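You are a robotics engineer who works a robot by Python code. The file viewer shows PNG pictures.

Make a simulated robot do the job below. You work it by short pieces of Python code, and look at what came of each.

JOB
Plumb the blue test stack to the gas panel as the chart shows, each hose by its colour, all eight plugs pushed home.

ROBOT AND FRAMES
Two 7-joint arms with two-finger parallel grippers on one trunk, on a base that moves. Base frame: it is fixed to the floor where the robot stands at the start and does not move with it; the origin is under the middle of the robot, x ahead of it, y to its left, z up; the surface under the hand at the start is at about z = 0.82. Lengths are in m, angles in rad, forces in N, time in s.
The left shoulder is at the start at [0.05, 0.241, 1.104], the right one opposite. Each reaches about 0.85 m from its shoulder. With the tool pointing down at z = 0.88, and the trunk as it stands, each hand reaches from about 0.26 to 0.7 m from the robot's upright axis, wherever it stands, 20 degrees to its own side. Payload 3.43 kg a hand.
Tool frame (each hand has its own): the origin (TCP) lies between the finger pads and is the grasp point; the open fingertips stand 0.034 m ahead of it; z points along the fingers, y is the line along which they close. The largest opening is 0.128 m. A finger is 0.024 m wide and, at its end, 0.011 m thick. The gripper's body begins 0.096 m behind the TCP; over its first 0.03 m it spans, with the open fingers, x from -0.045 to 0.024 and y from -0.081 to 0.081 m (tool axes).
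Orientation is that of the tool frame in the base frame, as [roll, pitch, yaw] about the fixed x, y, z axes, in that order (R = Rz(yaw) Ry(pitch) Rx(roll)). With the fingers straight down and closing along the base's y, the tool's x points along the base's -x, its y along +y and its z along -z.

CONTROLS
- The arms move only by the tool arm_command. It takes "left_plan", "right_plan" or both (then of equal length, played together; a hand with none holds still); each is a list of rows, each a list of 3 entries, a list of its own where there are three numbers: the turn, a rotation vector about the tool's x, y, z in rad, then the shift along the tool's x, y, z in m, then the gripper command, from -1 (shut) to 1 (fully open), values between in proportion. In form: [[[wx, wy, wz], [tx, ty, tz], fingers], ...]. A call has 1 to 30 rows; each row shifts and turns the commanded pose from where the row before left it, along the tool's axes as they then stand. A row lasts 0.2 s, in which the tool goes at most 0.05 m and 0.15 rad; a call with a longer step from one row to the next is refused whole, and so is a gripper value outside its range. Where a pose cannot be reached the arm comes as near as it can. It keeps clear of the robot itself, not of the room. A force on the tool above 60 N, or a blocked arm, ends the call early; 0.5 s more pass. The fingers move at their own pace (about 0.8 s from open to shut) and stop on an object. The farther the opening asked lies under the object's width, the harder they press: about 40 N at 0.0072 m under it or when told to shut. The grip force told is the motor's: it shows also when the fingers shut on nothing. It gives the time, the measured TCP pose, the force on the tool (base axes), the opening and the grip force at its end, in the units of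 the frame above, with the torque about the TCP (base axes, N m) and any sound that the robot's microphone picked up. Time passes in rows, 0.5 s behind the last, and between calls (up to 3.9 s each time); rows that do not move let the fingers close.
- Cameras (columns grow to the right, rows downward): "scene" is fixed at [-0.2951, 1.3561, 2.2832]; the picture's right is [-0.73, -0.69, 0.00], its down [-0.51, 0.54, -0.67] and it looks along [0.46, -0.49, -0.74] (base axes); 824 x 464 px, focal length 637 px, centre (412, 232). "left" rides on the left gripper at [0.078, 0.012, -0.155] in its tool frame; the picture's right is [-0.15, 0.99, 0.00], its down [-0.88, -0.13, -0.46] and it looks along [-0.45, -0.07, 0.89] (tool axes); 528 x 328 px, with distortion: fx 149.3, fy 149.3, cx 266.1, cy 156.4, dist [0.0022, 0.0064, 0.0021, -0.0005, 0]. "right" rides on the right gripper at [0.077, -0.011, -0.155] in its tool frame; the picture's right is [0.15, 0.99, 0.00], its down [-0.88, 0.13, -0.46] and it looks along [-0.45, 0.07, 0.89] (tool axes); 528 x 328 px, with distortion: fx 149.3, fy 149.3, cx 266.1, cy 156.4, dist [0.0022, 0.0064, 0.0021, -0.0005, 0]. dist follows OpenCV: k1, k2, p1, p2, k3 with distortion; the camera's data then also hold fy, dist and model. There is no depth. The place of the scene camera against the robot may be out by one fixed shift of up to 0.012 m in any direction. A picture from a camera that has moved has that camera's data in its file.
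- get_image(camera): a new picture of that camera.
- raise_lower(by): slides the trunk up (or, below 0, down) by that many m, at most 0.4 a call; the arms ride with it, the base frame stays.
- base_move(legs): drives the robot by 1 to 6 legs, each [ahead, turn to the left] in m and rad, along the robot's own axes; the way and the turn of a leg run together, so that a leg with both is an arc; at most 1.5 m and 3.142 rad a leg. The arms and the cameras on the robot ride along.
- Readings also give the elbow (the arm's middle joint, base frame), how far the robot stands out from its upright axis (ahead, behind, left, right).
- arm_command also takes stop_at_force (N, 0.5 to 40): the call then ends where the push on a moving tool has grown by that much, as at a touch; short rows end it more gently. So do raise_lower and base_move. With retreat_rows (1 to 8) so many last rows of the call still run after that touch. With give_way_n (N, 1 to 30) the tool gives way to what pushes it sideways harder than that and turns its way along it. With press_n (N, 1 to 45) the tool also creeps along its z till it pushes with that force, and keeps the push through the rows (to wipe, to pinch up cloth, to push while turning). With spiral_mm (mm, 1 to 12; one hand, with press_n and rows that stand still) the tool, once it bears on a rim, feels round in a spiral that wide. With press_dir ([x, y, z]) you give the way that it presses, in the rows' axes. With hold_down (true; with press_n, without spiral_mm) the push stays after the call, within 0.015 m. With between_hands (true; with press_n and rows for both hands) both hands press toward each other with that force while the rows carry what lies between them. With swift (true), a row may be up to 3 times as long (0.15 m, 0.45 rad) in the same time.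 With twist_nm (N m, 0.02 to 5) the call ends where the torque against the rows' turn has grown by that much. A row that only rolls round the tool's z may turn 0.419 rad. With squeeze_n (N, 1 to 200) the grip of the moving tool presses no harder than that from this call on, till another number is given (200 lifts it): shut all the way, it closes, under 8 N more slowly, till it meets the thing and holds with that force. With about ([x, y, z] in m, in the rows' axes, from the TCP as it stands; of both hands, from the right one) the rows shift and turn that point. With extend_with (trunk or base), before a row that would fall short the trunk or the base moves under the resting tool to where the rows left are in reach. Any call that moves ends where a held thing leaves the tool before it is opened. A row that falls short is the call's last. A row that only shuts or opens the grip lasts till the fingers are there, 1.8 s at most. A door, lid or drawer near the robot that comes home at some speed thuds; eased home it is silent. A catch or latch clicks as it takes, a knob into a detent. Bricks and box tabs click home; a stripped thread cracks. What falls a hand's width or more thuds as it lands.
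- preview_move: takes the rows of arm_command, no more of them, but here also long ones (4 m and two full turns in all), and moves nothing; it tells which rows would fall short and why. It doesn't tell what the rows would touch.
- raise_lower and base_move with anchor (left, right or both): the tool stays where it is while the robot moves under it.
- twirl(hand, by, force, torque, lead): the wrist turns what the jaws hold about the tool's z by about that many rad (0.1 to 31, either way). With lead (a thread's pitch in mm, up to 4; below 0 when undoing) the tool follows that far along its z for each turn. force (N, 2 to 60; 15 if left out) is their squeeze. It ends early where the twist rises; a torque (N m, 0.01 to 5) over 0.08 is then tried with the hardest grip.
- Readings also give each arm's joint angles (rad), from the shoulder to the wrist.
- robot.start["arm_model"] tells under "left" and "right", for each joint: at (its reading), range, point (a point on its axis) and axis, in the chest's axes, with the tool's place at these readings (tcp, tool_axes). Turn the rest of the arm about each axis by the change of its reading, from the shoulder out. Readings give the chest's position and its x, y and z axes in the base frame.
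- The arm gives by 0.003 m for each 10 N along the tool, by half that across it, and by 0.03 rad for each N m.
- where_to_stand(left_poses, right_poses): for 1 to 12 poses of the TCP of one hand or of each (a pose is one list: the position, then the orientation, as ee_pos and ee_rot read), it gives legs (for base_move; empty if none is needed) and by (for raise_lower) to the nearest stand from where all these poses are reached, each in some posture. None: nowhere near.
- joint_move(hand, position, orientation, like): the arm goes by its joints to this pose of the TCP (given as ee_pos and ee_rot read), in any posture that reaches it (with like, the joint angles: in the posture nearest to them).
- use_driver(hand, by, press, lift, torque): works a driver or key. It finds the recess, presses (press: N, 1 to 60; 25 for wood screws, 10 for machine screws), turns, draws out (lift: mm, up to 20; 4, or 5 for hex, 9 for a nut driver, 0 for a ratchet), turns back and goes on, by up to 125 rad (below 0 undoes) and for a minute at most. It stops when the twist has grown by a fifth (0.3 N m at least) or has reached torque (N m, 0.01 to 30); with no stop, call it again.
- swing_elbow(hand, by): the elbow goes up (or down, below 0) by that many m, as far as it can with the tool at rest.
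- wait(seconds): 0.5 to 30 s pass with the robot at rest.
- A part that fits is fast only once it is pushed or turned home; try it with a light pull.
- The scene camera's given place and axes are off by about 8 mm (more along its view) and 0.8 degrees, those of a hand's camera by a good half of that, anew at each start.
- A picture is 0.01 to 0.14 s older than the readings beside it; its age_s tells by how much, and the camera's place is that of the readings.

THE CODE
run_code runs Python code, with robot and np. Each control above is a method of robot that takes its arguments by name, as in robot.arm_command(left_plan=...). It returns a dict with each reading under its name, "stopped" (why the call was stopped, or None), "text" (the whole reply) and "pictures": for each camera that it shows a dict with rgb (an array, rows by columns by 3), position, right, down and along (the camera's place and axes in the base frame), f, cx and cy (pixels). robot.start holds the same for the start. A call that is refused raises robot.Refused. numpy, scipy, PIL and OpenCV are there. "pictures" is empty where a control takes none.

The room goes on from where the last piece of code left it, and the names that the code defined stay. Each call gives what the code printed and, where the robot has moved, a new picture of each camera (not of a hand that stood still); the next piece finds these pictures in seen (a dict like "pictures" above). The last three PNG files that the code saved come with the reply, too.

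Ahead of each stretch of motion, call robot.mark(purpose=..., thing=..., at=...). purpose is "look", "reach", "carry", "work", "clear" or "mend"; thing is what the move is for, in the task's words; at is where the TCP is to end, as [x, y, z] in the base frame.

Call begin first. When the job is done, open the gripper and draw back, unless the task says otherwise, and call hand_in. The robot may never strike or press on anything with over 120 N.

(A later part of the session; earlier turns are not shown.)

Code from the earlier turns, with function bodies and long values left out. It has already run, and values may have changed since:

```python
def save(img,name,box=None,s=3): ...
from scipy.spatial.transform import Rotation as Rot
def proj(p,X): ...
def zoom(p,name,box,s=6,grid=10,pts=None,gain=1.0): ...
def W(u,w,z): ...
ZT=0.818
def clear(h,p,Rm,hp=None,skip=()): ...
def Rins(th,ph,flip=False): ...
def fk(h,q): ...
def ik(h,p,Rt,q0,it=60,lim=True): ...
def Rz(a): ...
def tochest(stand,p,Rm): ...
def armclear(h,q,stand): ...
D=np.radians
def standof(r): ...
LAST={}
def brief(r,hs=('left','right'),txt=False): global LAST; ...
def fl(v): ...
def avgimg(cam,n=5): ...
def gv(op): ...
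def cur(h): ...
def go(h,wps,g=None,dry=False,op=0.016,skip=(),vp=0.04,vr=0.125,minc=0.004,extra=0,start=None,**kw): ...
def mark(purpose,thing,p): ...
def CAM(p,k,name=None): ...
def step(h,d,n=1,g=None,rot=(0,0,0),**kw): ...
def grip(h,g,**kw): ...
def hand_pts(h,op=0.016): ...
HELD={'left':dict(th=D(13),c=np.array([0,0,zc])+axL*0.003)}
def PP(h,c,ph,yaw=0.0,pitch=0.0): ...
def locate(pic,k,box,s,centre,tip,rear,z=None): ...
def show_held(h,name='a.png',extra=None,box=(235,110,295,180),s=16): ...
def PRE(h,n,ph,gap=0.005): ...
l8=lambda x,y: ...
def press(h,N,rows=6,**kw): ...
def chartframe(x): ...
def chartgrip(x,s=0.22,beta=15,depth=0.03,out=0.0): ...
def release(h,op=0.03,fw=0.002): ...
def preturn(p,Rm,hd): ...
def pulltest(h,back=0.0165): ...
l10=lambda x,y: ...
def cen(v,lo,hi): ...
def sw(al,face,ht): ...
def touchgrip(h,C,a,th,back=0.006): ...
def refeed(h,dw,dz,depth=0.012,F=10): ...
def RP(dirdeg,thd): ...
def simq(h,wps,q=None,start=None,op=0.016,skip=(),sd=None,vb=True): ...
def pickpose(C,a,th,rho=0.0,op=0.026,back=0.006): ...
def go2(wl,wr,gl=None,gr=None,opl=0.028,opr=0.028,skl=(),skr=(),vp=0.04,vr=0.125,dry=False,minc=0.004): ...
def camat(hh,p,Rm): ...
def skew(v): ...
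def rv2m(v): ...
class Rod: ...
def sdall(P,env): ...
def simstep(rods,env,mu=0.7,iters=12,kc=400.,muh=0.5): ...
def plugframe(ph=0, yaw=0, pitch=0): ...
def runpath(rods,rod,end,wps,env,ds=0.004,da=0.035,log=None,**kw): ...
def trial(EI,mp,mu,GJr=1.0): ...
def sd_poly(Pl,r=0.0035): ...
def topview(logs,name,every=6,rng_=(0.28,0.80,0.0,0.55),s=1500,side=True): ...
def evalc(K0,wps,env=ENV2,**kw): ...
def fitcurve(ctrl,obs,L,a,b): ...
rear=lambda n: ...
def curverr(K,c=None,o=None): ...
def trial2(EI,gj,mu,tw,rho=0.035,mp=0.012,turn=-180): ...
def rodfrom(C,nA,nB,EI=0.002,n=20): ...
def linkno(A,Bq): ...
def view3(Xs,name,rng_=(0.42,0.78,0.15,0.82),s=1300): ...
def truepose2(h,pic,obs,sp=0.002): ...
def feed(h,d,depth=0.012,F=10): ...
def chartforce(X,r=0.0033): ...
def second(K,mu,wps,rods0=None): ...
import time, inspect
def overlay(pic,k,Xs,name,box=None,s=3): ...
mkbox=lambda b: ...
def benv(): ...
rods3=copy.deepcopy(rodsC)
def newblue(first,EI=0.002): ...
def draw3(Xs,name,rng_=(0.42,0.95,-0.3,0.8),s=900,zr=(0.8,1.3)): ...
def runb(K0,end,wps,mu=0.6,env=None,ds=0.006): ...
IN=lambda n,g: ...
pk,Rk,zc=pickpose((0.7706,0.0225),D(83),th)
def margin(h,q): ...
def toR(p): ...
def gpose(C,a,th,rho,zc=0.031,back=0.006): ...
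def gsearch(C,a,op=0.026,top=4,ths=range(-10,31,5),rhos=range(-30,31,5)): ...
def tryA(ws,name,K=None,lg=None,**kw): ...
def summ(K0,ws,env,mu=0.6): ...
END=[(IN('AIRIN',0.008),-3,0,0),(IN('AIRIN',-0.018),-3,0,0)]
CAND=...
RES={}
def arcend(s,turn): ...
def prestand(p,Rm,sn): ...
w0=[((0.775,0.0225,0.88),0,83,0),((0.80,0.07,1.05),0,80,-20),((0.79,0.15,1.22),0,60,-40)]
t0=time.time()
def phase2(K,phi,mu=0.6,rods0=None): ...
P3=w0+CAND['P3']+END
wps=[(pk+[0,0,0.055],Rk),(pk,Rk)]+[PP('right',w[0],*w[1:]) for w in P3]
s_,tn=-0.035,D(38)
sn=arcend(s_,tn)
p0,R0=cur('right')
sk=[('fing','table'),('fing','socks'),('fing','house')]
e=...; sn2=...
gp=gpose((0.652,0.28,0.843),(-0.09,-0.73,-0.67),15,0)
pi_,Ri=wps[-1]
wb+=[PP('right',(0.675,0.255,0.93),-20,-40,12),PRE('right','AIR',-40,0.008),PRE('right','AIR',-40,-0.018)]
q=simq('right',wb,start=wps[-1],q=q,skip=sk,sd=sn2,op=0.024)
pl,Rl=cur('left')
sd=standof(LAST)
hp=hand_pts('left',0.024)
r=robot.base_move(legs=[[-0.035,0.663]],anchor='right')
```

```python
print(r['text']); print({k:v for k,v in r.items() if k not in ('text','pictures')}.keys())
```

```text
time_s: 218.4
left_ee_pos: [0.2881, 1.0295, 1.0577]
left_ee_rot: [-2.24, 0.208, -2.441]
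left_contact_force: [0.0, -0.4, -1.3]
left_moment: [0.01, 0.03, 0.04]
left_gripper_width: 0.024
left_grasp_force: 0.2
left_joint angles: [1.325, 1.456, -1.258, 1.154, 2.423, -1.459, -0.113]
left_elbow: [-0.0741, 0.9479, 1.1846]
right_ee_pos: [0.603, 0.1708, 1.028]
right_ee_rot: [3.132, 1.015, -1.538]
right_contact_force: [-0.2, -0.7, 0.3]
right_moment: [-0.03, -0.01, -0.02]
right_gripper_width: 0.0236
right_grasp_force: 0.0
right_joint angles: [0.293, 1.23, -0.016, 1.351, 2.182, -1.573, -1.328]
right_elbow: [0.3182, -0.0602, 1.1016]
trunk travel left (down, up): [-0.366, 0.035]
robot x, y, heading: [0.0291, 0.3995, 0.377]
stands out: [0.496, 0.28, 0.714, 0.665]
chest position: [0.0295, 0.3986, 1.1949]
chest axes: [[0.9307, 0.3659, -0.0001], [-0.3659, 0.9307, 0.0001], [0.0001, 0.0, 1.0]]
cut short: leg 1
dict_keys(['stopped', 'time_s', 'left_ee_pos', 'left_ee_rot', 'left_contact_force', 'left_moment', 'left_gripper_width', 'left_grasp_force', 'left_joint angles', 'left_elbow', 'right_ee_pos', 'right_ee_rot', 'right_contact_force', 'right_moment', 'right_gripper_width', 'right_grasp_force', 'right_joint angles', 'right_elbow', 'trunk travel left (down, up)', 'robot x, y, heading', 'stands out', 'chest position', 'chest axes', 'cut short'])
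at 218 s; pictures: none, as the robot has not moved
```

```python
q=np.array(LAST['right_joint angles']); x,Rm,pts,axs=fk('right',q); print(np.round(axs,2)); print(np.round(pts,3)); print('angle j1-j3',np.degrees(np.arccos(abs(axs[0]@axs[2]))))
def turnsim(p0,R0,q,s_,tn,n=12):
    o=[]
    for f in np.linspace(0,1,n+1):
        q,e=ik('right',*tochest(arcend(s_*f,tn*f+1e-9),p0,R0),q); a=fk('right',q)[3]
        if round(f*n)%3==0: print('  ',round(np.degrees(arcend(s_*f,tn*f+1e-9)[2])),np.round(q,2),round(e,4),'sing',round(np.degrees(np.arccos(abs(a[0]@a[2])))))
    return q
for pp,lean in (((0.70,0.015,1.0),15),((0.72,0.015,0.97),10),((0.74,0.012,0.96),10)):
    w=[(np.array(pp),RP(83,lean))]; q1=simq('right',w,op=0.026); turnsim(*w[0],q1,-0.02,D(24.5))
    go('right',w,dry=True,op=0.026)
```

```text
[[ 0.   -1.    0.  ]
 [-0.96  0.   -0.29]
 [ 0.1  -0.94 -0.32]
 [-0.26 -0.33  0.91]
 [ 0.96 -0.2   0.2 ]
 [ 0.05 -0.56 -0.83]
 [ 0.27  0.8  -0.53]]
[[ 0.05  -0.177  0.   ]
 [ 0.05  -0.241  0.   ]
 [ 0.059 -0.329 -0.03 ]
 [ 0.099 -0.533 -0.094]
 [ 0.189 -0.571 -0.082]
 [ 0.385 -0.612 -0.042]
 [ 0.4   -0.568 -0.071]]
angle j1-j3 19.524992906729874
[0.7   0.015 1.   ] hand (0.105, 'fing', 'fixture') arm (0.198, 'fixture') err 0.0 q [ 1.1   0.98 -0.62  1.17  1.36 -1.87 -1.23] el [ 0.41 -0.07  1.13]
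   10 [ 1.1   0.98 -0.62  1.17  1.36 -1.87 -1.23] 0.0 sing 34
   16 [ 0.96  1.17 -0.54  1.25  1.46 -1.83 -1.2 ] 0.0 sing 23
   22 [ 0.75  1.4  -0.48  1.32  1.63 -1.71 -1.19] 0.0 sing 10
   28 [ 0.52  1.73 -0.6   1.37  1.97 -1.45 -1.27] 0.0 sing 9
   34 [ 0.59  1.95 -0.9   1.4   2.2  -1.3  -1.39] 0.0 sing 22
n 8 hand (0.1049, 'fing', 'fixture', 7) arm (0.196, 'fixture', 0) ikerr 0.0 q [ 1.1   0.98 -0.62  1.17  1.36 -1.87 -1.23] el [ 0.41 -0.07  1.13]
NOT RUN: every row is in reach
[0.72  0.015 0.97 ] hand (0.088, 'fing', 'fixture') arm (0.19, 'wall') err 0.0 q [ 1.13  0.91 -0.7   1.08  1.25 -1.82 -1.26] el [ 0.43 -0.05  1.12]
   10 [ 1.13  0.91 -0.7   1.08  1.25 -1.82 -1.26] 0.0 sing 38
   16 [ 1.    1.09 -0.63  1.18  1.33 -1.8  -1.23] 0.0 sing 27
   22 [ 0.83  1.3  -0.56  1.25  1.47 -1.72 -1.21] 0.0 sing 16
   28 [ 0.59  1.57 -0.56  1.31  1.72 -1.54 -1.22] 0.0 sing 0
   34 [ 0.52  1.84 -0.81  1.35  2.04 -1.31 -1.31] 0.0 sing 15
n 8 hand (0.088, 'fing', 'fixture', 7) arm (0.19, 'wall', 7) ikerr 0.0 q [ 1.13  0.91 -0.7   1.08  1.25 -1.82 -1.26] el [ 0.43 -0.05  1.12]
NOT RUN: every row is in reach
[0.74  0.012 0.96 ] hand (0.087, 'fing', 'fixture') arm (0.17, 'wall') err 0.0 q [ 1.19  0.85 -0.74  0.92  1.21 -1.78 -1.34] el [ 0.44 -0.03  1.13]
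   10 [ 1.19  0.85 -0.74  0.92  1.21 -1.78 -1.34] 0.0 sing 42
   16 [ 1.07  1.03 -0.67  1.04  1.28 -1.78 -1.3 ] 0.0 sing 31
   22 [ 0.92  1.22 -0.6   1.13  1.4  -1.73 -1.27] 0.0 sing 20
   28 [ 0.69  1.45 -0.56  1.19  1.6  -1.61 -1.26] 0.0 sing 7
   34 [ 0.5   1.74 -0.72  1.24  1.95 -1.37 -1.33] 0.0 sing 9
n 8 hand (0.0873, 'fing', 'fixture', 7) arm (0.17, 'wall', 7) ikerr 0.0 q [ 1.19  0.84 -0.74  0.92  1.21 -1.78 -1.34] el [ 0.44 -0.03  1.13]
NOT RUN: every row is in reach
at 218 s; pictures: scene
```

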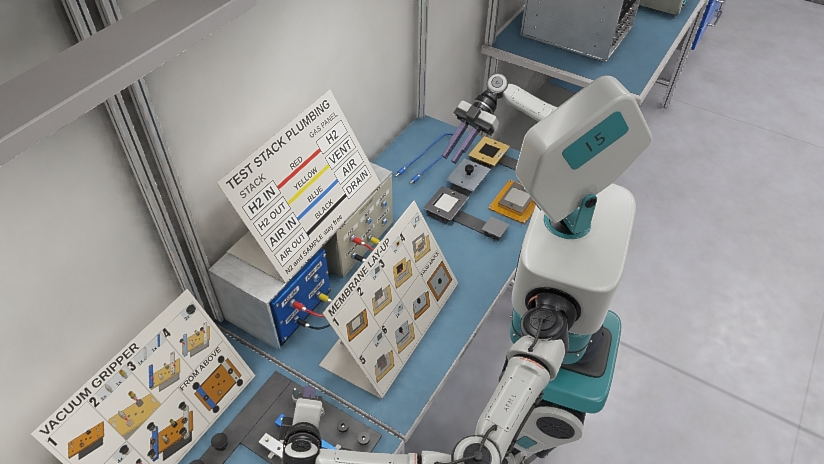

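```python
def prevw(h,wps,sn=None,vb=True):
    p0,R0=cur(h); rows=[]
    for p,Rm in wps:
        if sn is not None: p,Rm=prestand(p,Rm,sn)
        rows.append([fl(Rot.from_matrix(R0.T@Rm).as_rotvec()),fl(R0.T@(np.array(p)-p0)),0.0]); p0,R0=np.array(p),Rm
    t=robot.preview_move(**{h+'_plan':rows})['text']
    if vb: print(t)
    return t
wpre=(np.array([0.73,0.014,0.965]),RP(83,10))
q1=simq('right',[wpre],op=0.026)
for tn in (D(11),D(15)):
    sn=arcend(0,tn); q2=turnsim(*wpre,q1,0,tn,n=6)
    simq('right',wps[:10],start=wpre,q=q2,skip=sk,sd=sn)
    prevw('right',[wpre]+wps[:10],sn)
```

```text
[0.73  0.014 0.965] hand (0.087, 'fing', 'fixture') arm (0.18, 'wall') err 0.0 q [ 1.16  0.88 -0.72  1.    1.23 -1.8  -1.3 ] el [ 0.43 -0.04  1.13]
   10 [ 1.16  0.88 -0.72  1.    1.23 -1.8  -1.3 ] 0.0 sing 40
   15 [ 1.03  1.06 -0.65  1.13  1.31 -1.79 -1.25] 0.0 sing 29
   21 [ 0.87  1.25 -0.58  1.22  1.44 -1.73 -1.22] 0.0 sing 18
[0.769 0.012 0.909] hand (0.08, 'fing', 'fixture') arm (0.141, 'wall') err 0.0001 q [ 0.94  1.08 -0.64  0.94  1.3  -1.65 -1.37] el [ 0.46 -0.03  1.12]
[0.769 0.012 0.854] hand (0.075, 'fing', 'fixture') arm (0.141, 'wall') err 0.0 q [ 0.86  1.04 -0.65  0.87  1.31 -1.54 -1.42] el [ 0.46 -0.02  1.1 ]
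[0.774 0.012 0.908] hand (0.082, 'fing', 'fixture') arm (0.136, 'wall') err 0.0 q [ 0.96  1.06 -0.65  0.9   1.29 -1.65 -1.39] el [ 0.47 -0.02  1.12]
[0.797 0.051 1.072] hand (0.091, 'body', 'wall') arm (0.129, 'wall') err 0.0 q [ 1.38  0.99 -0.56  0.66  1.35 -1.91 -1.38] el [0.5  0.   1.18]
[0.777 0.127 1.234] hand (0.1, 'body', 'wall') arm (0.146, 'wall') err 0.0 q [ 1.28  1.1  -0.29  1.21  1.59 -1.76 -0.6 ] el [ 0.48 -0.03  1.17]
[0.718 0.22  1.367] hand (0.124, 'fing', 'pchart') arm (0.251, 'wall') err 0.0001 q [ 1.54  1.01 -0.45  1.9   1.08 -1.75  0.53] el [ 0.5  -0.    1.21]
[0.651 0.268 1.379] hand (0.166, 'fing', 'pchart') arm (0.294, 'chart') err 0.0001 q [ 2.19  0.88 -1.26  2.08  1.01 -2.    1.26] el [0.48 0.02 1.32]
[0.671 0.303 1.304] hand (0.137, 'body', 'gusR') arm (0.25, 'gusR') err 0.0 q [ 2.05  0.85 -1.36  2.18  0.88 -1.96  1.43] el [0.5  0.04 1.3 ]
[0.723 0.398 1.212] hand (0.062, 'fing', 'pchart') arm (0.148, 'gusR') err 0.0 q [ 1.86  0.69 -1.41  1.91  0.93 -1.7   1.37] el [0.53 0.09 1.27]
[0.708 0.519 1.142] hand (0.037, 'fing', 'pchart') arm (0.075, 'gusR') err 0.0 q [ 1.72  0.45 -1.32  1.48  1.32 -1.48  1.01] el [0.55 0.16 1.24]
every row is in reach
   10 [ 1.16  0.88 -0.72  1.    1.23 -1.8  -1.3 ] 0.0 sing 40
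   17 [ 0.98  1.13 -0.62  1.17  1.35 -1.78 -1.24] 0.0 sing 25
   25 [ 0.71  1.42 -0.54  1.28  1.58 -1.64 -1.22] 0.0001 sing 9
[0.769 0.012 0.909] hand (0.08, 'fing', 'fixture') arm (0.141, 'wall') err 0.0001 q [ 0.8   1.22 -0.58  1.02  1.4  -1.61 -1.35] el [ 0.46 -0.04  1.13]
[0.769 0.012 0.854] hand (0.075, 'fing', 'fixture') arm (0.141, 'wall') err 0.0 q [ 0.72  1.17 -0.6   0.95  1.41 -1.49 -1.39] el [ 0.46 -0.03  1.11]
[0.774 0.012 0.908] hand (0.082, 'fing', 'fixture') arm (0.136, 'wall') err 0.0 q [ 0.82  1.2  -0.59  0.98  1.39 -1.61 -1.37] el [ 0.47 -0.03  1.12]
[0.797 0.051 1.072] hand (0.091, 'body', 'wall') arm (0.129, 'wall') err 0.0 q [ 1.28  1.12 -0.51  0.76  1.42 -1.91 -1.35] el [ 0.5  -0.01  1.17]
[0.777 0.127 1.234] hand (0.1, 'body', 'wall') arm (0.146, 'wall') err 0.0 q [ 1.18  1.24 -0.25  1.26  1.68 -1.73 -0.59] el [ 0.47 -0.04  1.17]
[0.718 0.22  1.367] hand (0.124, 'fing', 'pchart') arm (0.251, 'wall') err 0.0002 q [ 1.53  1.12 -0.42  1.94  1.12 -1.77  0.55] el [ 0.5  -0.    1.21]
[0.651 0.268 1.379] hand (0.166, 'fing', 'pchart') arm (0.287, 'chart') err 0.0001 q [ 2.32  0.96 -1.36  2.12  1.07 -2.01  1.28] el [0.48 0.02 1.33]
[0.671 0.303 1.304] hand (0.137, 'body', 'gusR') arm (0.25, 'gusR') err 0.0 q [ 2.17  0.94 -1.47  2.24  0.94 -1.96  1.47] el [0.51 0.04 1.31]
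[0.723 0.398 1.212] hand (0.062, 'fing', 'pchart') arm (0.148, 'gusR') err 0.0 q [ 1.96  0.79 -1.52  1.98  0.99 -1.68  1.42] el [0.54 0.09 1.28]
[0.708 0.519 1.142] hand (0.037, 'fing', 'pchart') arm (0.078, 'gusR') err 0.0 q [ 1.8   0.57 -1.43  1.56  1.39 -1.44  1.07] el [0.56 0.16 1.26]
every row is in reach
at 218 s; pictures: scene
```

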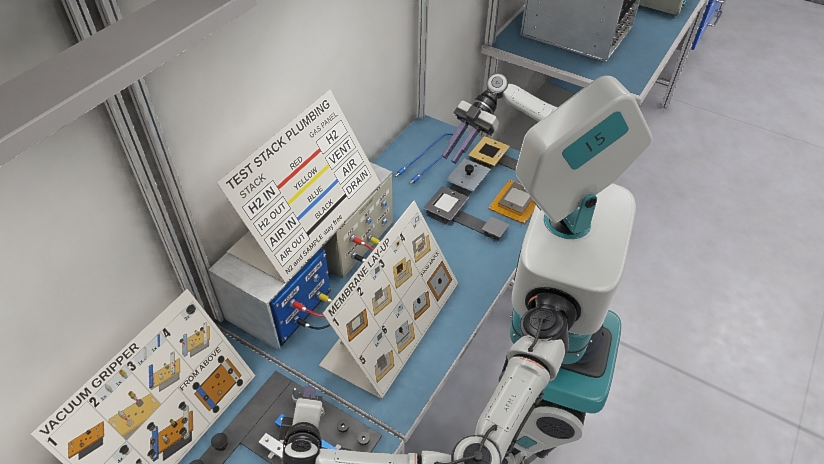

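```python
for tn in (D(0.01),D(8),D(14),D(20)):
    sn=arcend(0,tn); print('heading',np.degrees(sn[2])); q2=ik('right',*tochest(sn,*wpre),q1)[0]
    q3=simq('right',wps[:1],start=wpre,q=q2,skip=sk,sd=sn,vb=False)
    q3=simq('right',wps[1:4],start=wps[0],q=q3,skip=sk,sd=sn)
    q3=simq('right',wps[4:9],start=wps[3],q=q3,skip=sk,sd=sn,vb=False)
    q3=simq('right',wps[9:],start=wps[8],q=q3,skip=sk,sd=sn)
    prevw('right',[wpre]+wps,sn)
```

```text
heading 9.578395178684747
[0.769 0.012 0.854] hand (0.075, 'fing', 'fixture') arm (0.141, 'wall') err 0.0001 q [ 1.18  0.65 -0.79  0.49  1.13 -1.53 -1.56] el [0.47 0.02 1.11]
[0.774 0.012 0.908] hand (0.082, 'fing', 'fixture') arm (0.136, 'wall') err 0.0 q [ 1.26  0.68 -0.79  0.54  1.13 -1.63 -1.53] el [0.47 0.01 1.13]
[0.797 0.051 1.072] hand (0.091, 'body', 'wall') arm (0.132, 'wall') err 0.0108 q [ 1.57  0.63 -0.6   0.34  1.16 -1.85 -1.51] el [0.48 0.03 1.21]
[0.708 0.519 1.142] hand (0.037, 'fing', 'pchart') arm (0.073, 'gusR') err 0.0 q [ 1.6   0.11 -1.1   1.22  1.14 -1.55  0.83] el [0.51 0.19 1.21]
[0.677 0.595 1.056] hand (0.03, 'fing', 'pchart') arm (0.064, 'gusR') err 0.0001 q [ 1.62 -0.32 -1.19  0.61  1.14 -1.58  0.89] el [0.47 0.32 1.22]
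[0.685 0.604 0.974] hand (0.022, 'cam', 'chart') arm (0.055, 'gusR') err 0.0144 q [ 1.59 -0.4  -1.57  0.42  1.47 -1.42  1.  ] el [0.45 0.34 1.2 ]
[0.711 0.604 0.974] hand (0.018, 'cam', 'chart') arm (0.044, 'gusR') err 0.0274 q [ 1.59 -0.4  -1.57  0.36  1.47 -1.38  0.94] el [0.45 0.34 1.2 ]
right hand would fall short: row 5, 13, 14 (row 5: the arm is stretched; short by 0.043 m and 0.087 rad; no clear posture reaches the last pose from here; it does with the base 0.1 m ahead and 0.0 to the left; it does with the tool turned by [0.436, -0.297, 0.052] rad about the base axes; with extend_with the robot looks for a place from which the rows are in reach)
heading 17.56839517868475
[0.769 0.012 0.854] hand (0.075, 'fing', 'fixture') arm (0.141, 'wall') err 0.0 q [ 0.95  0.94 -0.68  0.8   1.24 -1.55 -1.45] el [ 0.46 -0.01  1.1 ]
[0.774 0.012 0.908] hand (0.082, 'fing', 'fixture') arm (0.136, 'wall') err 0.0 q [ 1.05  0.96 -0.68  0.83  1.23 -1.66 -1.42] el [ 0.47 -0.02  1.11]
[0.797 0.051 1.072] hand (0.091, 'body', 'wall') arm (0.129, 'wall') err 0.0001 q [ 1.45  0.88 -0.6   0.56  1.3  -1.89 -1.42] el [0.5  0.01 1.19]
[0.708 0.519 1.142] hand (0.037, 'fing', 'pchart') arm (0.074, 'gusR') err 0.0 q [ 1.68  0.36 -1.25  1.41  1.27 -1.51  0.96] el [0.54 0.17 1.23]
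[0.677 0.595 1.056] hand (0.03, 'fing', 'pchart') arm (0.053, 'gusR') err 0.0001 q [ 1.64 -0.03 -1.34  0.94  1.3  -1.59  1.09] el [0.52 0.29 1.22]
[0.685 0.604 0.974] hand (0.022, 'cam', 'chart') arm (0.032, 'gusR') err 0.0001 q [ 1.53 -0.18 -1.4   0.65  1.27 -1.52  1.13] el [0.5  0.33 1.19]
[0.711 0.604 0.974] hand (0.018, 'cam', 'chart') arm (0.042, 'gusR') err 0.0001 q [ 1.56 -0.32 -1.39  0.3   1.28 -1.47  0.93] el [0.47 0.37 1.2 ]
every row is in reach
heading 23.56839517868475
[0.769 0.012 0.854] hand (0.075, 'fing', 'fixture') arm (0.141, 'wall') err 0.0 q [ 0.75  1.13 -0.59  0.93  1.37 -1.51 -1.4 ] el [ 0.46 -0.03  1.1 ]
[0.774 0.012 0.908] hand (0.082, 'fing', 'fixture') arm (0.136, 'wall') err 0.0 q [ 0.86  1.16 -0.59  0.97  1.35 -1.63 -1.37] el [ 0.47 -0.03  1.12]
[0.797 0.051 1.072] hand (0.091, 'body', 'wall') arm (0.129, 'wall') err 0.0 q [ 1.3   1.09 -0.51  0.74  1.39 -1.92 -1.35] el [ 0.5  -0.    1.17]
[0.708 0.519 1.142] hand (0.037, 'fing', 'pchart') arm (0.077, 'gusR') err 0.0 q [ 1.78  0.54 -1.4   1.54  1.37 -1.45  1.05] el [0.56 0.16 1.26]
[0.677 0.595 1.056] hand (0.03, 'fing', 'pchart') arm (0.047, 'gusR') err 0.0001 q [ 1.7   0.16 -1.48  1.13  1.43 -1.55  1.2 ] el [0.55 0.28 1.24]
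[0.685 0.604 0.974] hand (0.022, 'cam', 'chart') arm (0.024, 'gusR') err 0.0 q [ 1.58  0.05 -1.54  0.91  1.4  -1.5   1.28] el [0.54 0.31 1.2 ]
[0.711 0.604 0.974] hand (0.018, 'cam', 'chart') arm (0.023, 'gusR') err 0.0001 q [ 1.58 -0.01 -1.54  0.73  1.41 -1.48  1.16] el [0.53 0.33 1.2 ]
every row is in reach
heading 29.568395178684746
[0.769 0.012 0.854] hand (0.075, 'fing', 'fixture') arm (0.141, 'wall') err 0.0 q [ 0.46  1.34 -0.51  1.03  1.59 -1.4  -1.38] el [ 0.47 -0.04  1.13]
[0.774 0.012 0.908] hand (0.082, 'fing', 'fixture') arm (0.136, 'wall') err 0.0 q [ 0.56  1.38 -0.49  1.06  1.56 -1.52 -1.35] el [ 0.47 -0.04  1.15]
[0.797 0.051 1.072] hand (0.091, 'body', 'wall') arm (0.129, 'wall') err 0.0001 q [ 1.09  1.28 -0.39  0.85  1.51 -1.91 -1.32] el [ 0.5  -0.01  1.17]
[0.708 0.519 1.142] hand (0.037, 'fing', 'pchart') arm (0.08, 'gusR') err 0.0001 q [-0.75  2.57  0.89  1.66  1.85 -0.97  1.09] el [0.52 0.16 1.38]
[0.677 0.595 1.056] hand (0.03, 'fing', 'pchart') arm (0.062, 'gusR') err 0.0636 q [-1.15  2.57  1.26  1.62  1.67 -1.21  1.36] el [0.57 0.19 1.3 ]
[0.685 0.604 0.974] hand (0.022, 'cam', 'chart') arm (0.059, 'gusR') err 0.0978 q [-1.15  2.57  1.06  1.64  1.72 -1.04  1.51] el [0.57 0.19 1.3 ]
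[0.711 0.604 0.974] hand (0.018, 'cam', 'chart') arm (0.072, 'gusR') err 0.1024 q [-1.15  2.57  1.04  1.59  1.74 -1.02  1.45] el [0.57 0.19 1.3 ]
every row is in reach
at 218 s; pictures: scene
```

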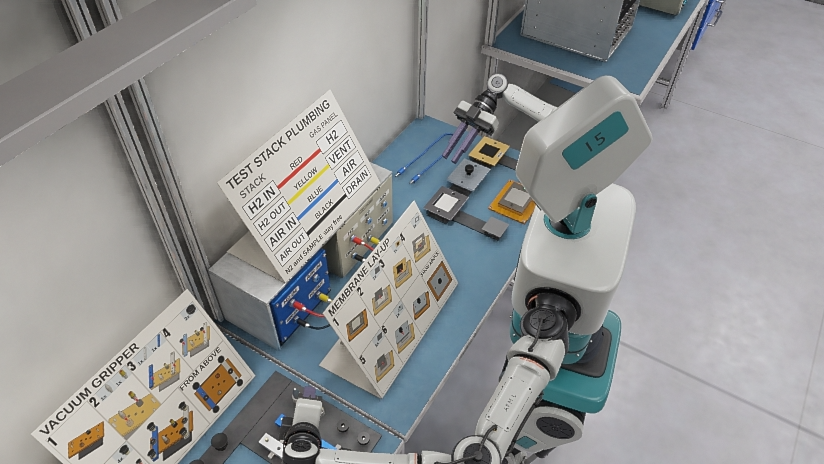

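```python
mark('reach','blue hose plug',pk+[0,0,0.055])
r=go('right',[wpre],g=gv(0.028),op=0.028)
if r is not None and not r['stopped']:
    r=robot.base_move(legs=[[0.0,0.215]],anchor='right'); brief(r)
pR=avgimg('right'); save(pR['rgb'],'a.png',s=3)
```

```text
n 8 hand (0.0866, 'fing', 'fixture', 7) arm (0.18, 'wall', 7) ikerr 0.0 q [ 1.16  0.88 -0.72  1.    1.23 -1.8  -1.3 ] el [ 0.43 -0.04  1.13]
| right joints allow a turn about the tool's z of: [4.363, -1.571]
t 220.4 stand [0.1119 0.3839 0.167  1.1949]
right p [0.729  0.0142 0.9662] F [-0.2 -0.2  0.2] M [-0.03 -0.01  0.  ] w 0.0281 g 0.0 q [ 1.16  0.86 -0.7   0.98  1.21 -1.82 -1.31] el [ 0.435 -0.036  1.125]
err [-1.   0.2  1.2] mm [ 0.02  0.43 -0.21] deg
t 223.3 stand [0.1117 0.3837 0.38   1.1949]
left p [0.369  1.0157 1.0593] F [-0.2  0.4  0.8] M [ 0.03 -0.01  0.  ] w 0.024 g 0.0 q [ 1.31  1.46 -1.24  1.16  2.42 -1.46 -0.11] el [0.007 0.932 1.186]
right p [0.7296 0.0133 0.9658] F [0.  0.6 0. ] M [0.02 0.02 0.04] w 0.0281 g 0.1 q [ 0.8   1.29 -0.52  1.24  1.45 -1.72 -1.22] el [ 0.433 -0.067  1.142]
at 223 s; pictures: scene, right, left, a.png
```

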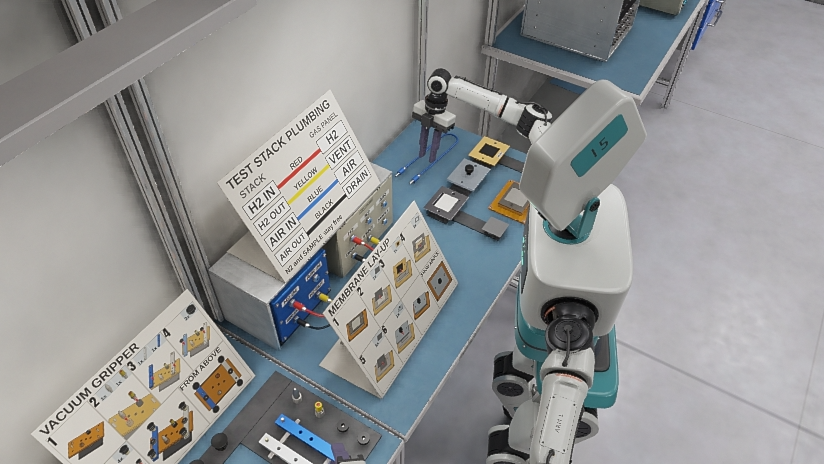

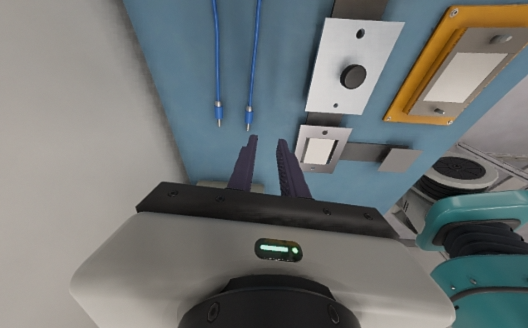

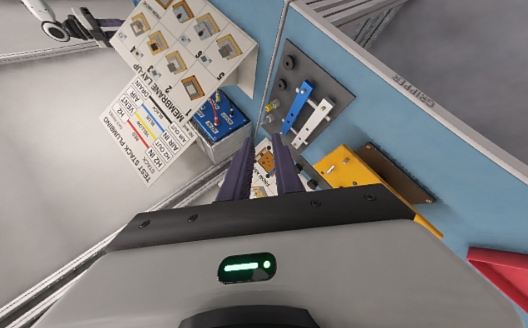

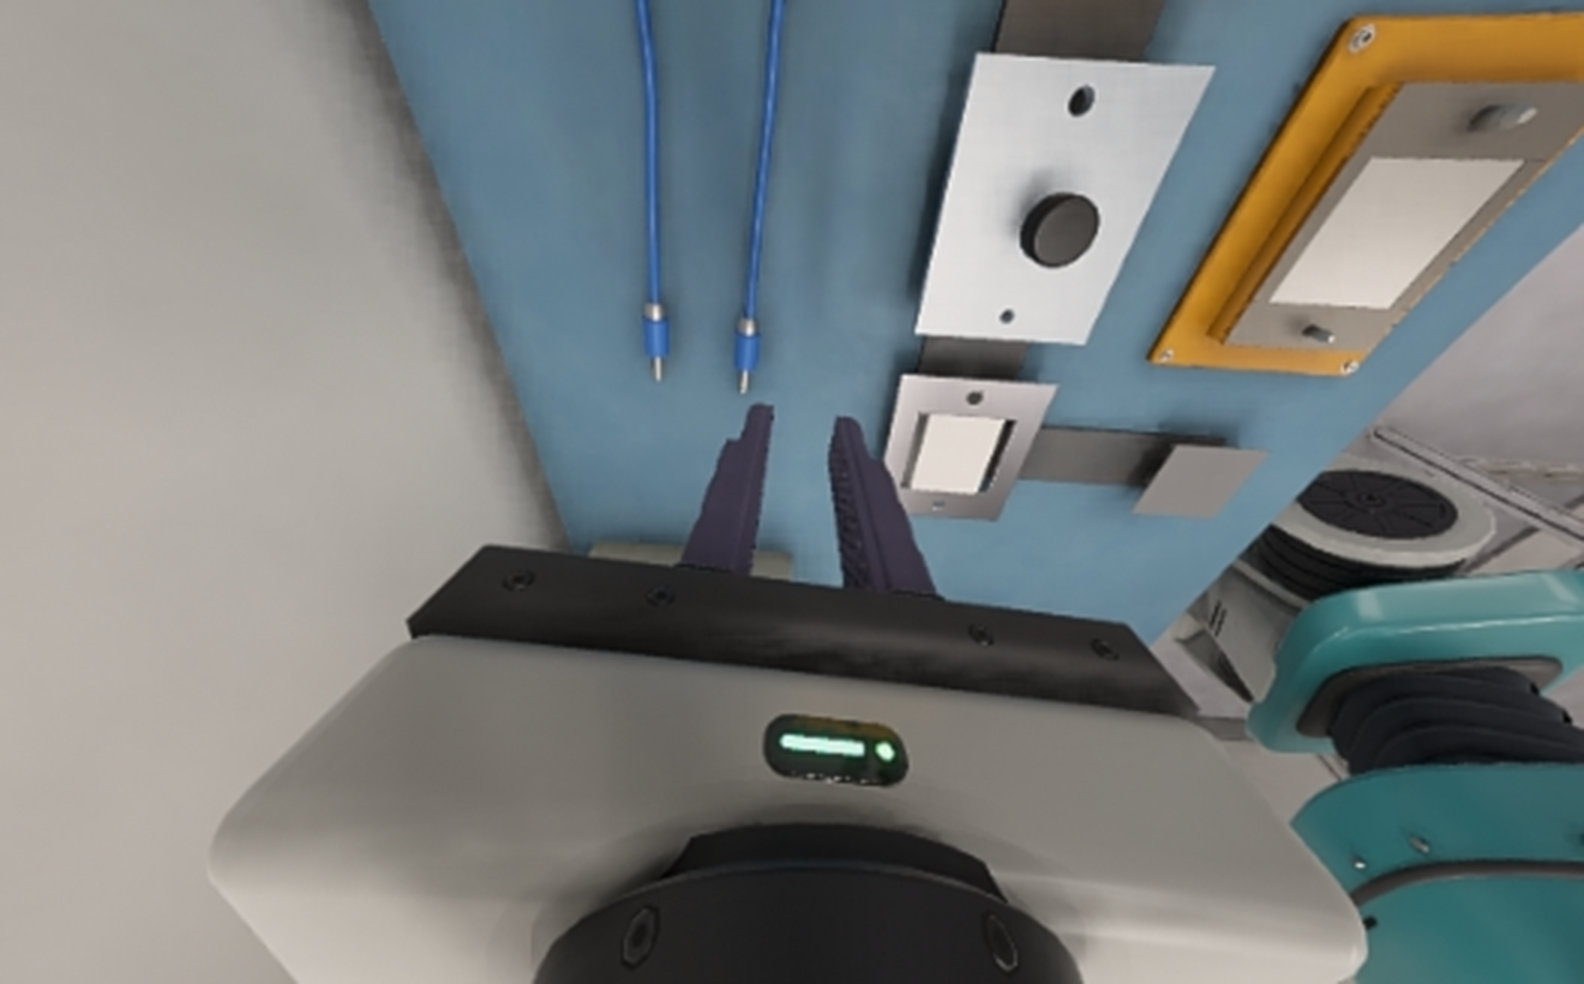

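```python
box=(205,85,270,145); cR=CAM(pR,'R')
t_=np.array([np.cos(D(83)),np.sin(D(83)),0]); C_=np.array([0.7706,0.0225,ZT+.008])
zoom(pR,'a.png',box,14,gain=1.2,pts=proj(cR,np.array([W(*(C_+t_*s)) for s in (0,0.031,-0.02)])))
```

```text
at 223 s; pictures: a.png
```

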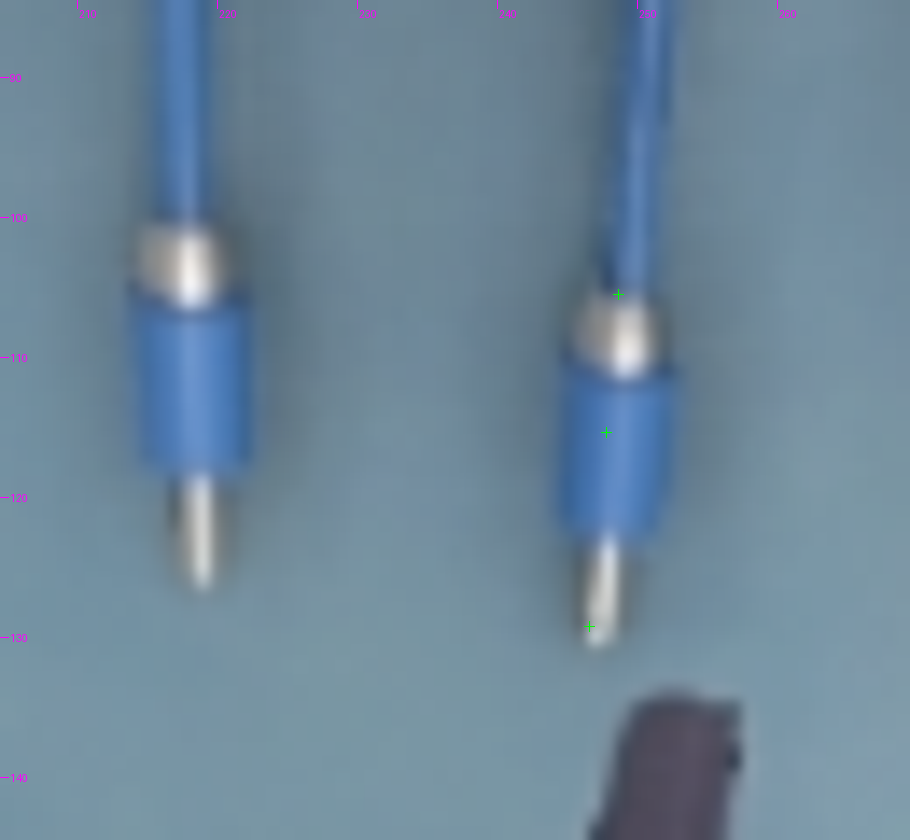

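```python
C,a=locate(pR,'R',box,14,(614,448),(595,640),(626,295))
th=D(10); pk,Rk,zc=pickpose(C,a,th,op=0.028)
r=go('right',[(pk+[0,0,0.045],Rk)],op=0.028)
pR=avgimg('right'); cR=CAM(pR,'R'); box=(235,100,295,170); t_=np.array([np.cos(a),np.sin(a),0])
zoom(pR,'a.png',box,14,gain=1.2,pts=proj(cR,np.array([W(*(C+t_*s)) for s in (0,0.031,0.013,-0.013,-0.022)])))
```

```text
centre [0.7696 0.0247 0.8269] dir 82.95558483222118 tip-centre 0.031094282589917015 centre-rear 0.02220448942813402
n 3 hand (0.045, 'fing', 'table', 2) arm (0.142, 'wall', 2) ikerr 0.0001 q [ 0.87  1.11 -0.59  0.97  1.32 -1.63 -1.36] el [ 0.46 -0.03  1.11]
| right joints allow a turn about the tool's z of: [4.363, -1.571]
t 224.2 stand [0.1119 0.3838 0.38   1.1949]
right p [0.7685 0.0137 0.8997] F [-0.4  1.3 -0.5] M [-0.03 -0.03  0.  ] w 0.0281 g 0.1 q [ 0.87  1.11 -0.58  0.96  1.31 -1.63 -1.37] el [ 0.463 -0.03   1.112]
err [ 0.3 -0.3  0.2] mm [ 0.14 -0.05  0.09] deg
at 224 s; pictures: scene, right, a.png
```

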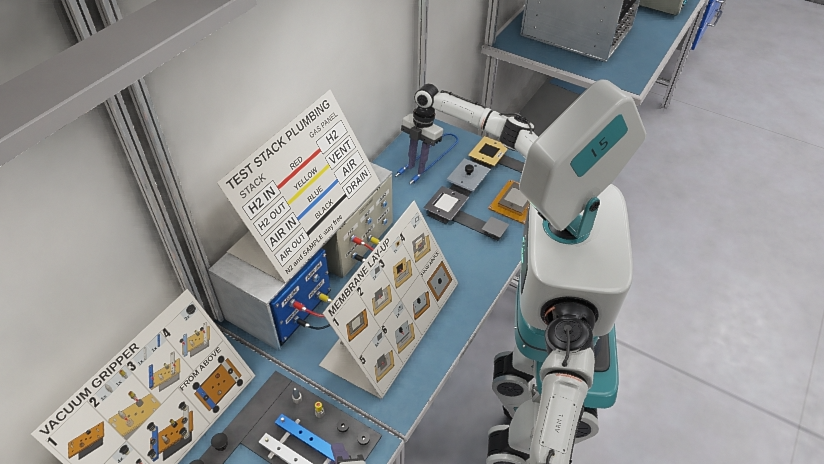

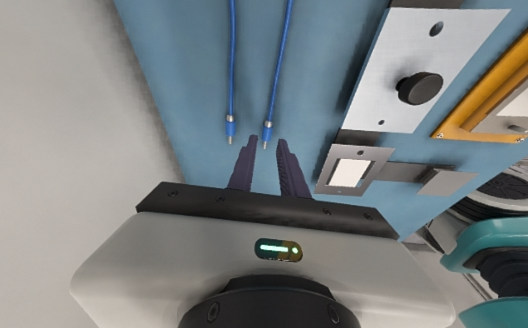

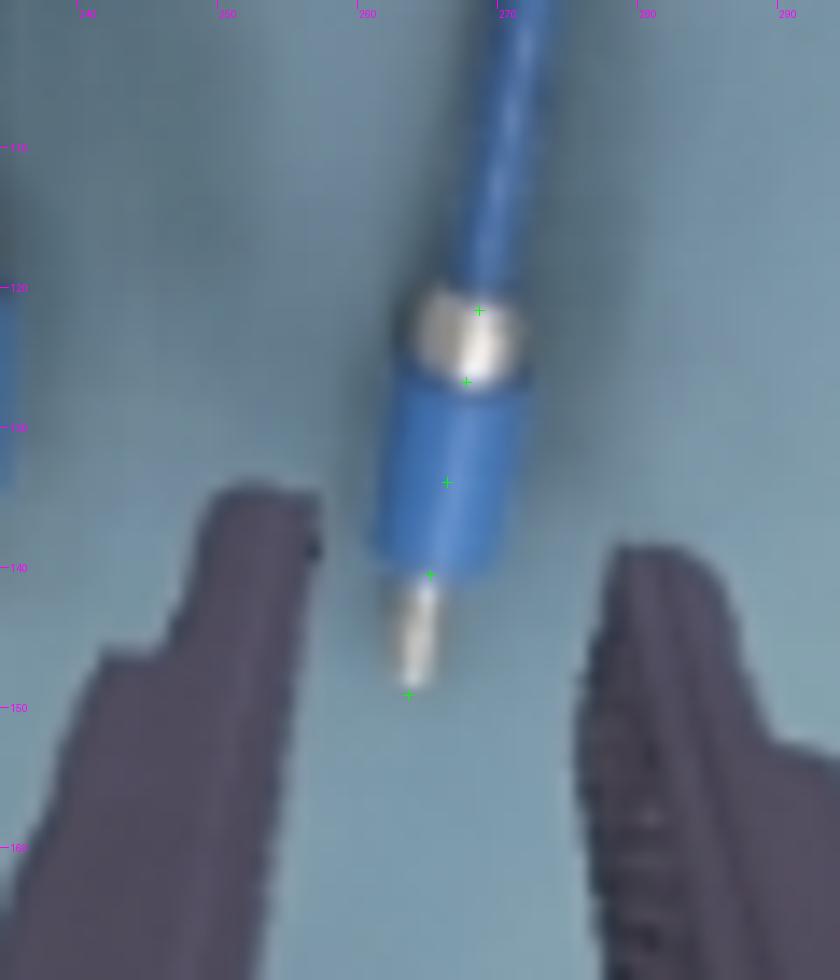

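```python
C,a=locate(pR,'R',box,14,(450,472),(411,685),(479,297))
pk,Rk,zc=pickpose(C,a,th,op=0.028)
mark('reach','blue hose plug',pk)
r=go('right',[(pk+[0,0,0.005],Rk)],op=0.028,skip=[('fing','table')],vp=0.025)
if r is not None and not r['stopped']:
    r=step('right',(0,0,-0.012),4,stop_at_force=4); print('dz',np.round((cur('right')[0]-pk)*1000,1))
    ax=np.array([-np.cos(th),0,np.sin(th)]); HELD['right']=dict(th=th,c=np.array([0,0,zc])+ax*0.006)
    pR=show_held('right')
```

```text
centre [0.7694 0.0234 0.8269] dir 83.36637224582199 tip-centre 0.030730638763356934 centre-rear 0.02214695937422899
n 3 hand (0.0685, 'fing', 'fixture', 2) arm (0.142, 'wall', 0) ikerr 0.0002 q [ 0.81  1.08 -0.59  0.92  1.31 -1.55 -1.41] el [ 0.46 -0.02  1.1 ]
| right joints allow a turn about the tool's z of: [4.538, -1.571]
t 225.3 stand [0.1118 0.3837 0.38   1.1949]
right p [0.7673 0.0124 0.8582] F [-0.4  0.7 -0.1] M [ 0.01 -0.    0.  ] w 0.0281 g 0.1 q [ 0.8   1.08 -0.58  0.92  1.31 -1.55 -1.4 ] el [ 0.462 -0.027  1.099]
err [-0.8 -0.2 -1.3] mm [ 0.13 -0.11 -0.33] deg
STOPPED: stopped in row 4 (right hand): the force on the tool changed by as much as was asked; the commanded pose now lies on the row's line, as far along as the tool got
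| right joints allow a turn about the tool's z of: [4.538, -1.571]
| stopped in row 4 (right hand): the force on the tool changed by as much as was asked; the commanded pose now lies on the row's line, as far along as the tool got
t 226.5 stand [0.1118 0.3838 0.38   1.1949]
right p [0.7686 0.0121 0.8554] F [-0.5 -0.2  0.6] M [-0.05  0.   -0.02] w 0.0281 g 0.4 q [ 0.8   1.07 -0.58  0.91  1.31 -1.54 -1.41] el [ 0.466 -0.022  1.095]
dz [ 0.5 -0.4  0.9]
at 226 s; pictures: scene, right, a.png
```

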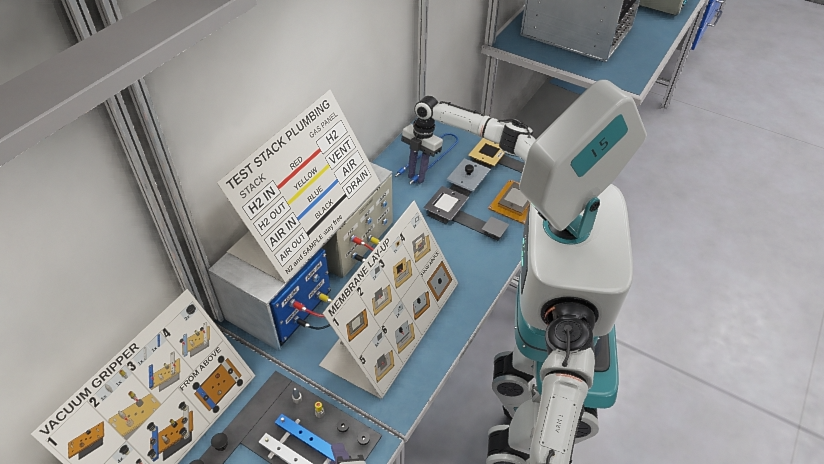

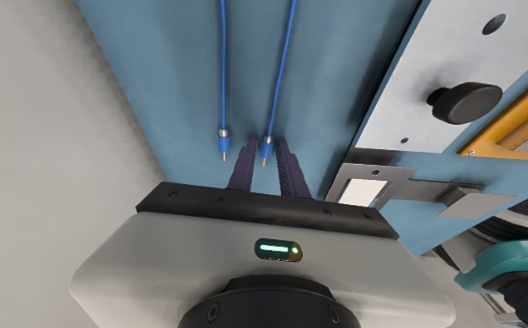

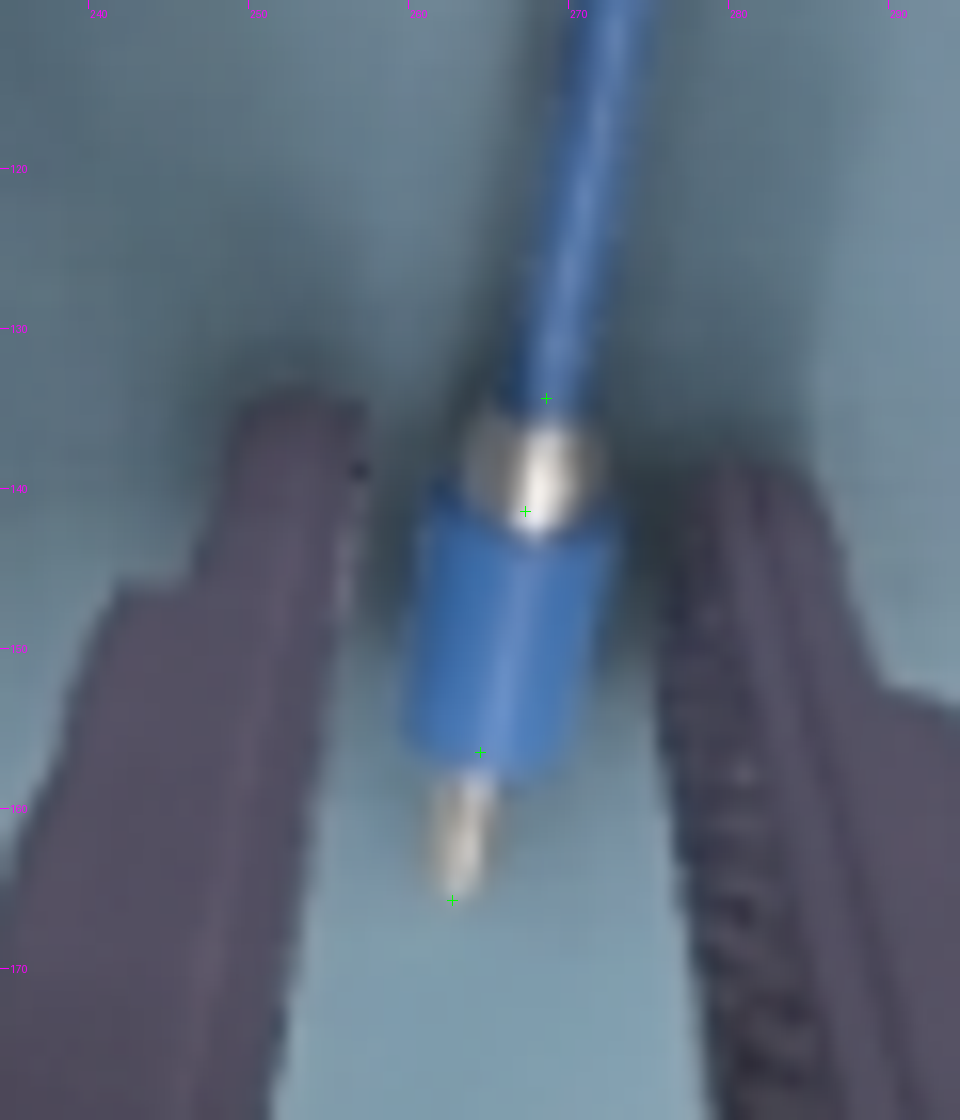

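```python
r=step('right',(0,0,-0.0007),1)
r=grip('right',-1); print('dz',np.round((cur('right')[0]-pk)*1000,1))
pR=show_held('right')
```

```text
| right joints allow a turn about the tool's z of: [4.538, -1.571]
t 226.7 stand [0.1118 0.3838 0.38   1.1949]
right p [0.7685 0.0122 0.8554] F [1.8 0.8 1.5] M [-0.   -0.02 -0.01] w 0.028 g 0.0 q [ 0.8   1.07 -0.58  0.91  1.31 -1.54 -1.41] el [ 0.463 -0.022  1.095]
| right joints allow a turn about the tool's z of: [4.538, -1.571]
t 227.5 stand [0.1116 0.384  0.38   1.1949]
right p [0.7684 0.0121 0.8553] F [0.5 0.4 2.6] M [0.02 0.07 0.  ] w 0.0145 g 40.3 q [ 0.8   1.07 -0.59  0.91  1.3  -1.54 -1.41] el [ 0.464 -0.021  1.096]
dz [ 0.3 -0.5  0.8]
at 228 s; pictures: scene, right, a.png
```

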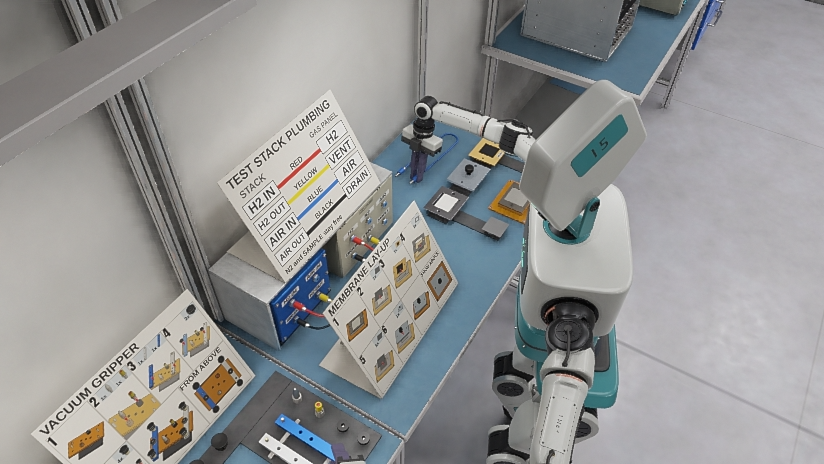

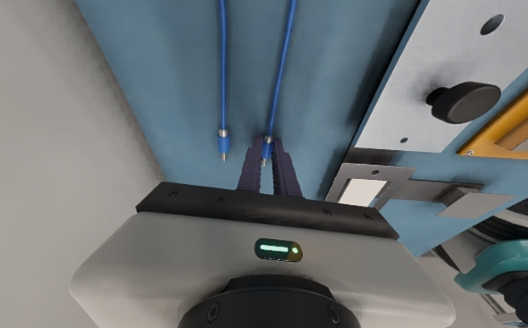

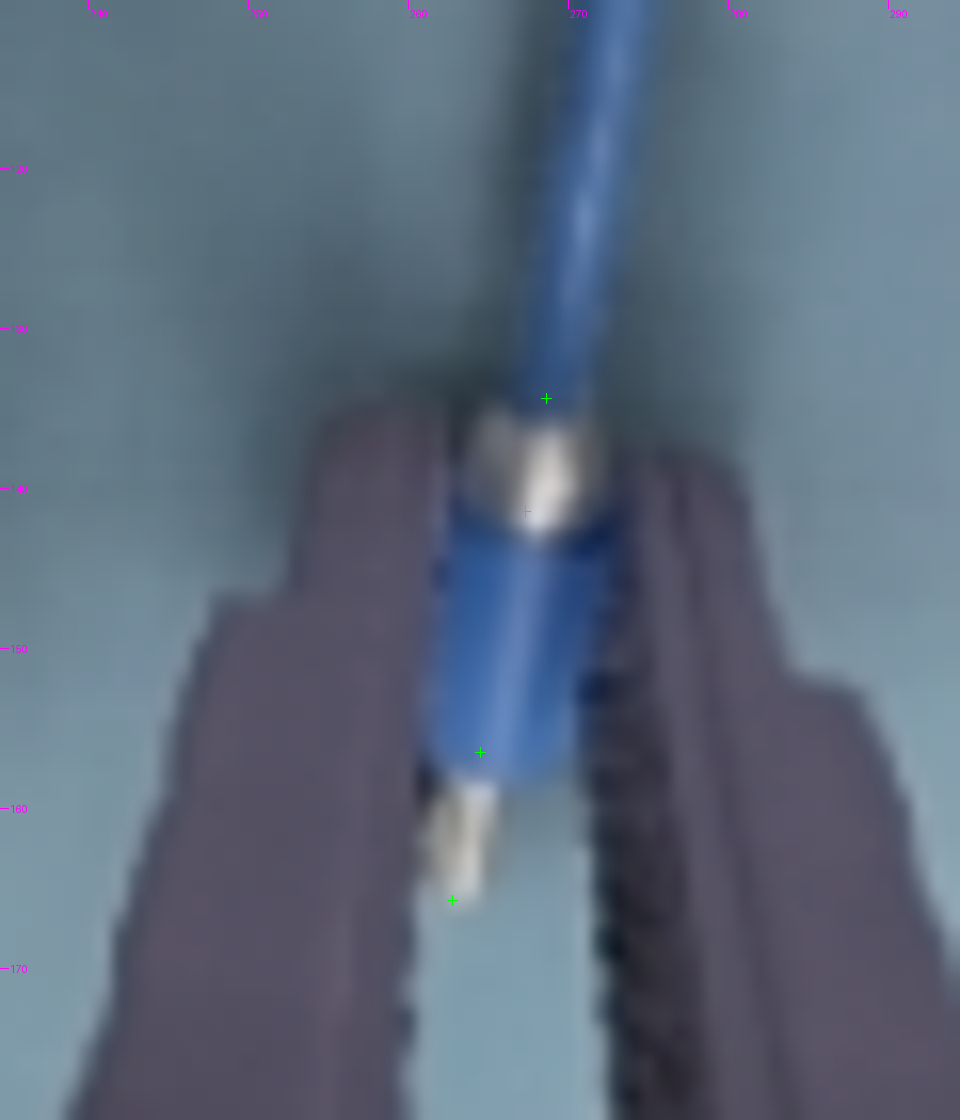

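```python
HELD['right']['c']=np.array([0,0,zc])+ax*0.0046
wps=[PP('right',w[0],*w[1:]) for w in P3]
sd=standof(LAST); sn=(sd[0],sd[1],sd[2],sd[3]+0.032); p0,R0=cur('right')
q=simq('right',wps,start=(p0+[0,0,0.032],R0),skip=sk,sd=sn)
prevw('right',wps,sn)
```

```text
[0.774 0.013 0.908] hand (0.089, 'fing', 'fixture') arm (0.136, 'wall') err 0.0 q [ 0.86  1.07 -0.59  0.89  1.29 -1.59 -1.41] el [ 0.47 -0.02  1.14]
[0.797 0.052 1.073] hand (0.091, 'body', 'wall') arm (0.129, 'wall') err 0.0 q [ 1.23  1.04 -0.49  0.73  1.38 -1.86 -1.38] el [ 0.5  -0.    1.19]
[0.778 0.128 1.235] hand (0.1, 'body', 'wall') arm (0.146, 'wall') err 0.0 q [ 1.08  1.17 -0.2   1.29  1.65 -1.69 -0.61] el [ 0.46 -0.04  1.19]
[0.719 0.22  1.368] hand (0.124, 'fing', 'pchart') arm (0.251, 'wall') err 0.0002 q [ 1.4   1.1  -0.39  2.    1.09 -1.69  0.57] el [ 0.49 -0.02  1.22]
[0.652 0.267 1.381] hand (0.166, 'fing', 'pchart') arm (0.306, 'chart') err 0.0001 q [ 2.15  0.94 -1.27  2.18  1.   -2.01  1.32] el [0.49 0.02 1.34]
[0.672 0.302 1.306] hand (0.138, 'body', 'gusR') arm (0.25, 'gusR') err 0.0 q [ 2.    0.9  -1.4   2.26  0.84 -1.96  1.49] el [0.51 0.04 1.32]
[0.724 0.398 1.213] hand (0.061, 'fing', 'pchart') arm (0.148, 'gusR') err 0.0 q [ 1.81  0.74 -1.45  1.98  0.88 -1.68  1.42] el [0.54 0.09 1.29]
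[0.71  0.519 1.142] hand (0.036, 'fing', 'pchart') arm (0.078, 'gusR') err 0.0 q [ 1.68  0.51 -1.36  1.54  1.29 -1.43  1.05] el [0.56 0.16 1.26]
[0.679 0.596 1.057] hand (0.029, 'fing', 'pchart') arm (0.048, 'gusR') err 0.0001 q [ 1.61  0.12 -1.44  1.1   1.34 -1.53  1.18] el [0.54 0.28 1.24]
[0.687 0.604 0.974] hand (0.022, 'cam', 'chart') arm (0.026, 'gusR') err 0.0 q [ 1.5  -0.02 -1.5   0.83  1.32 -1.47  1.24] el [0.52 0.32 1.21]
[0.713 0.604 0.974] hand (0.017, 'cam', 'chart') arm (0.024, 'gusR') err 0.0002 q [ 1.5  -0.09 -1.49  0.63  1.33 -1.44  1.1 ] el [0.51 0.34 1.21]
every row is in reach
at 228 s; pictures: scene
```

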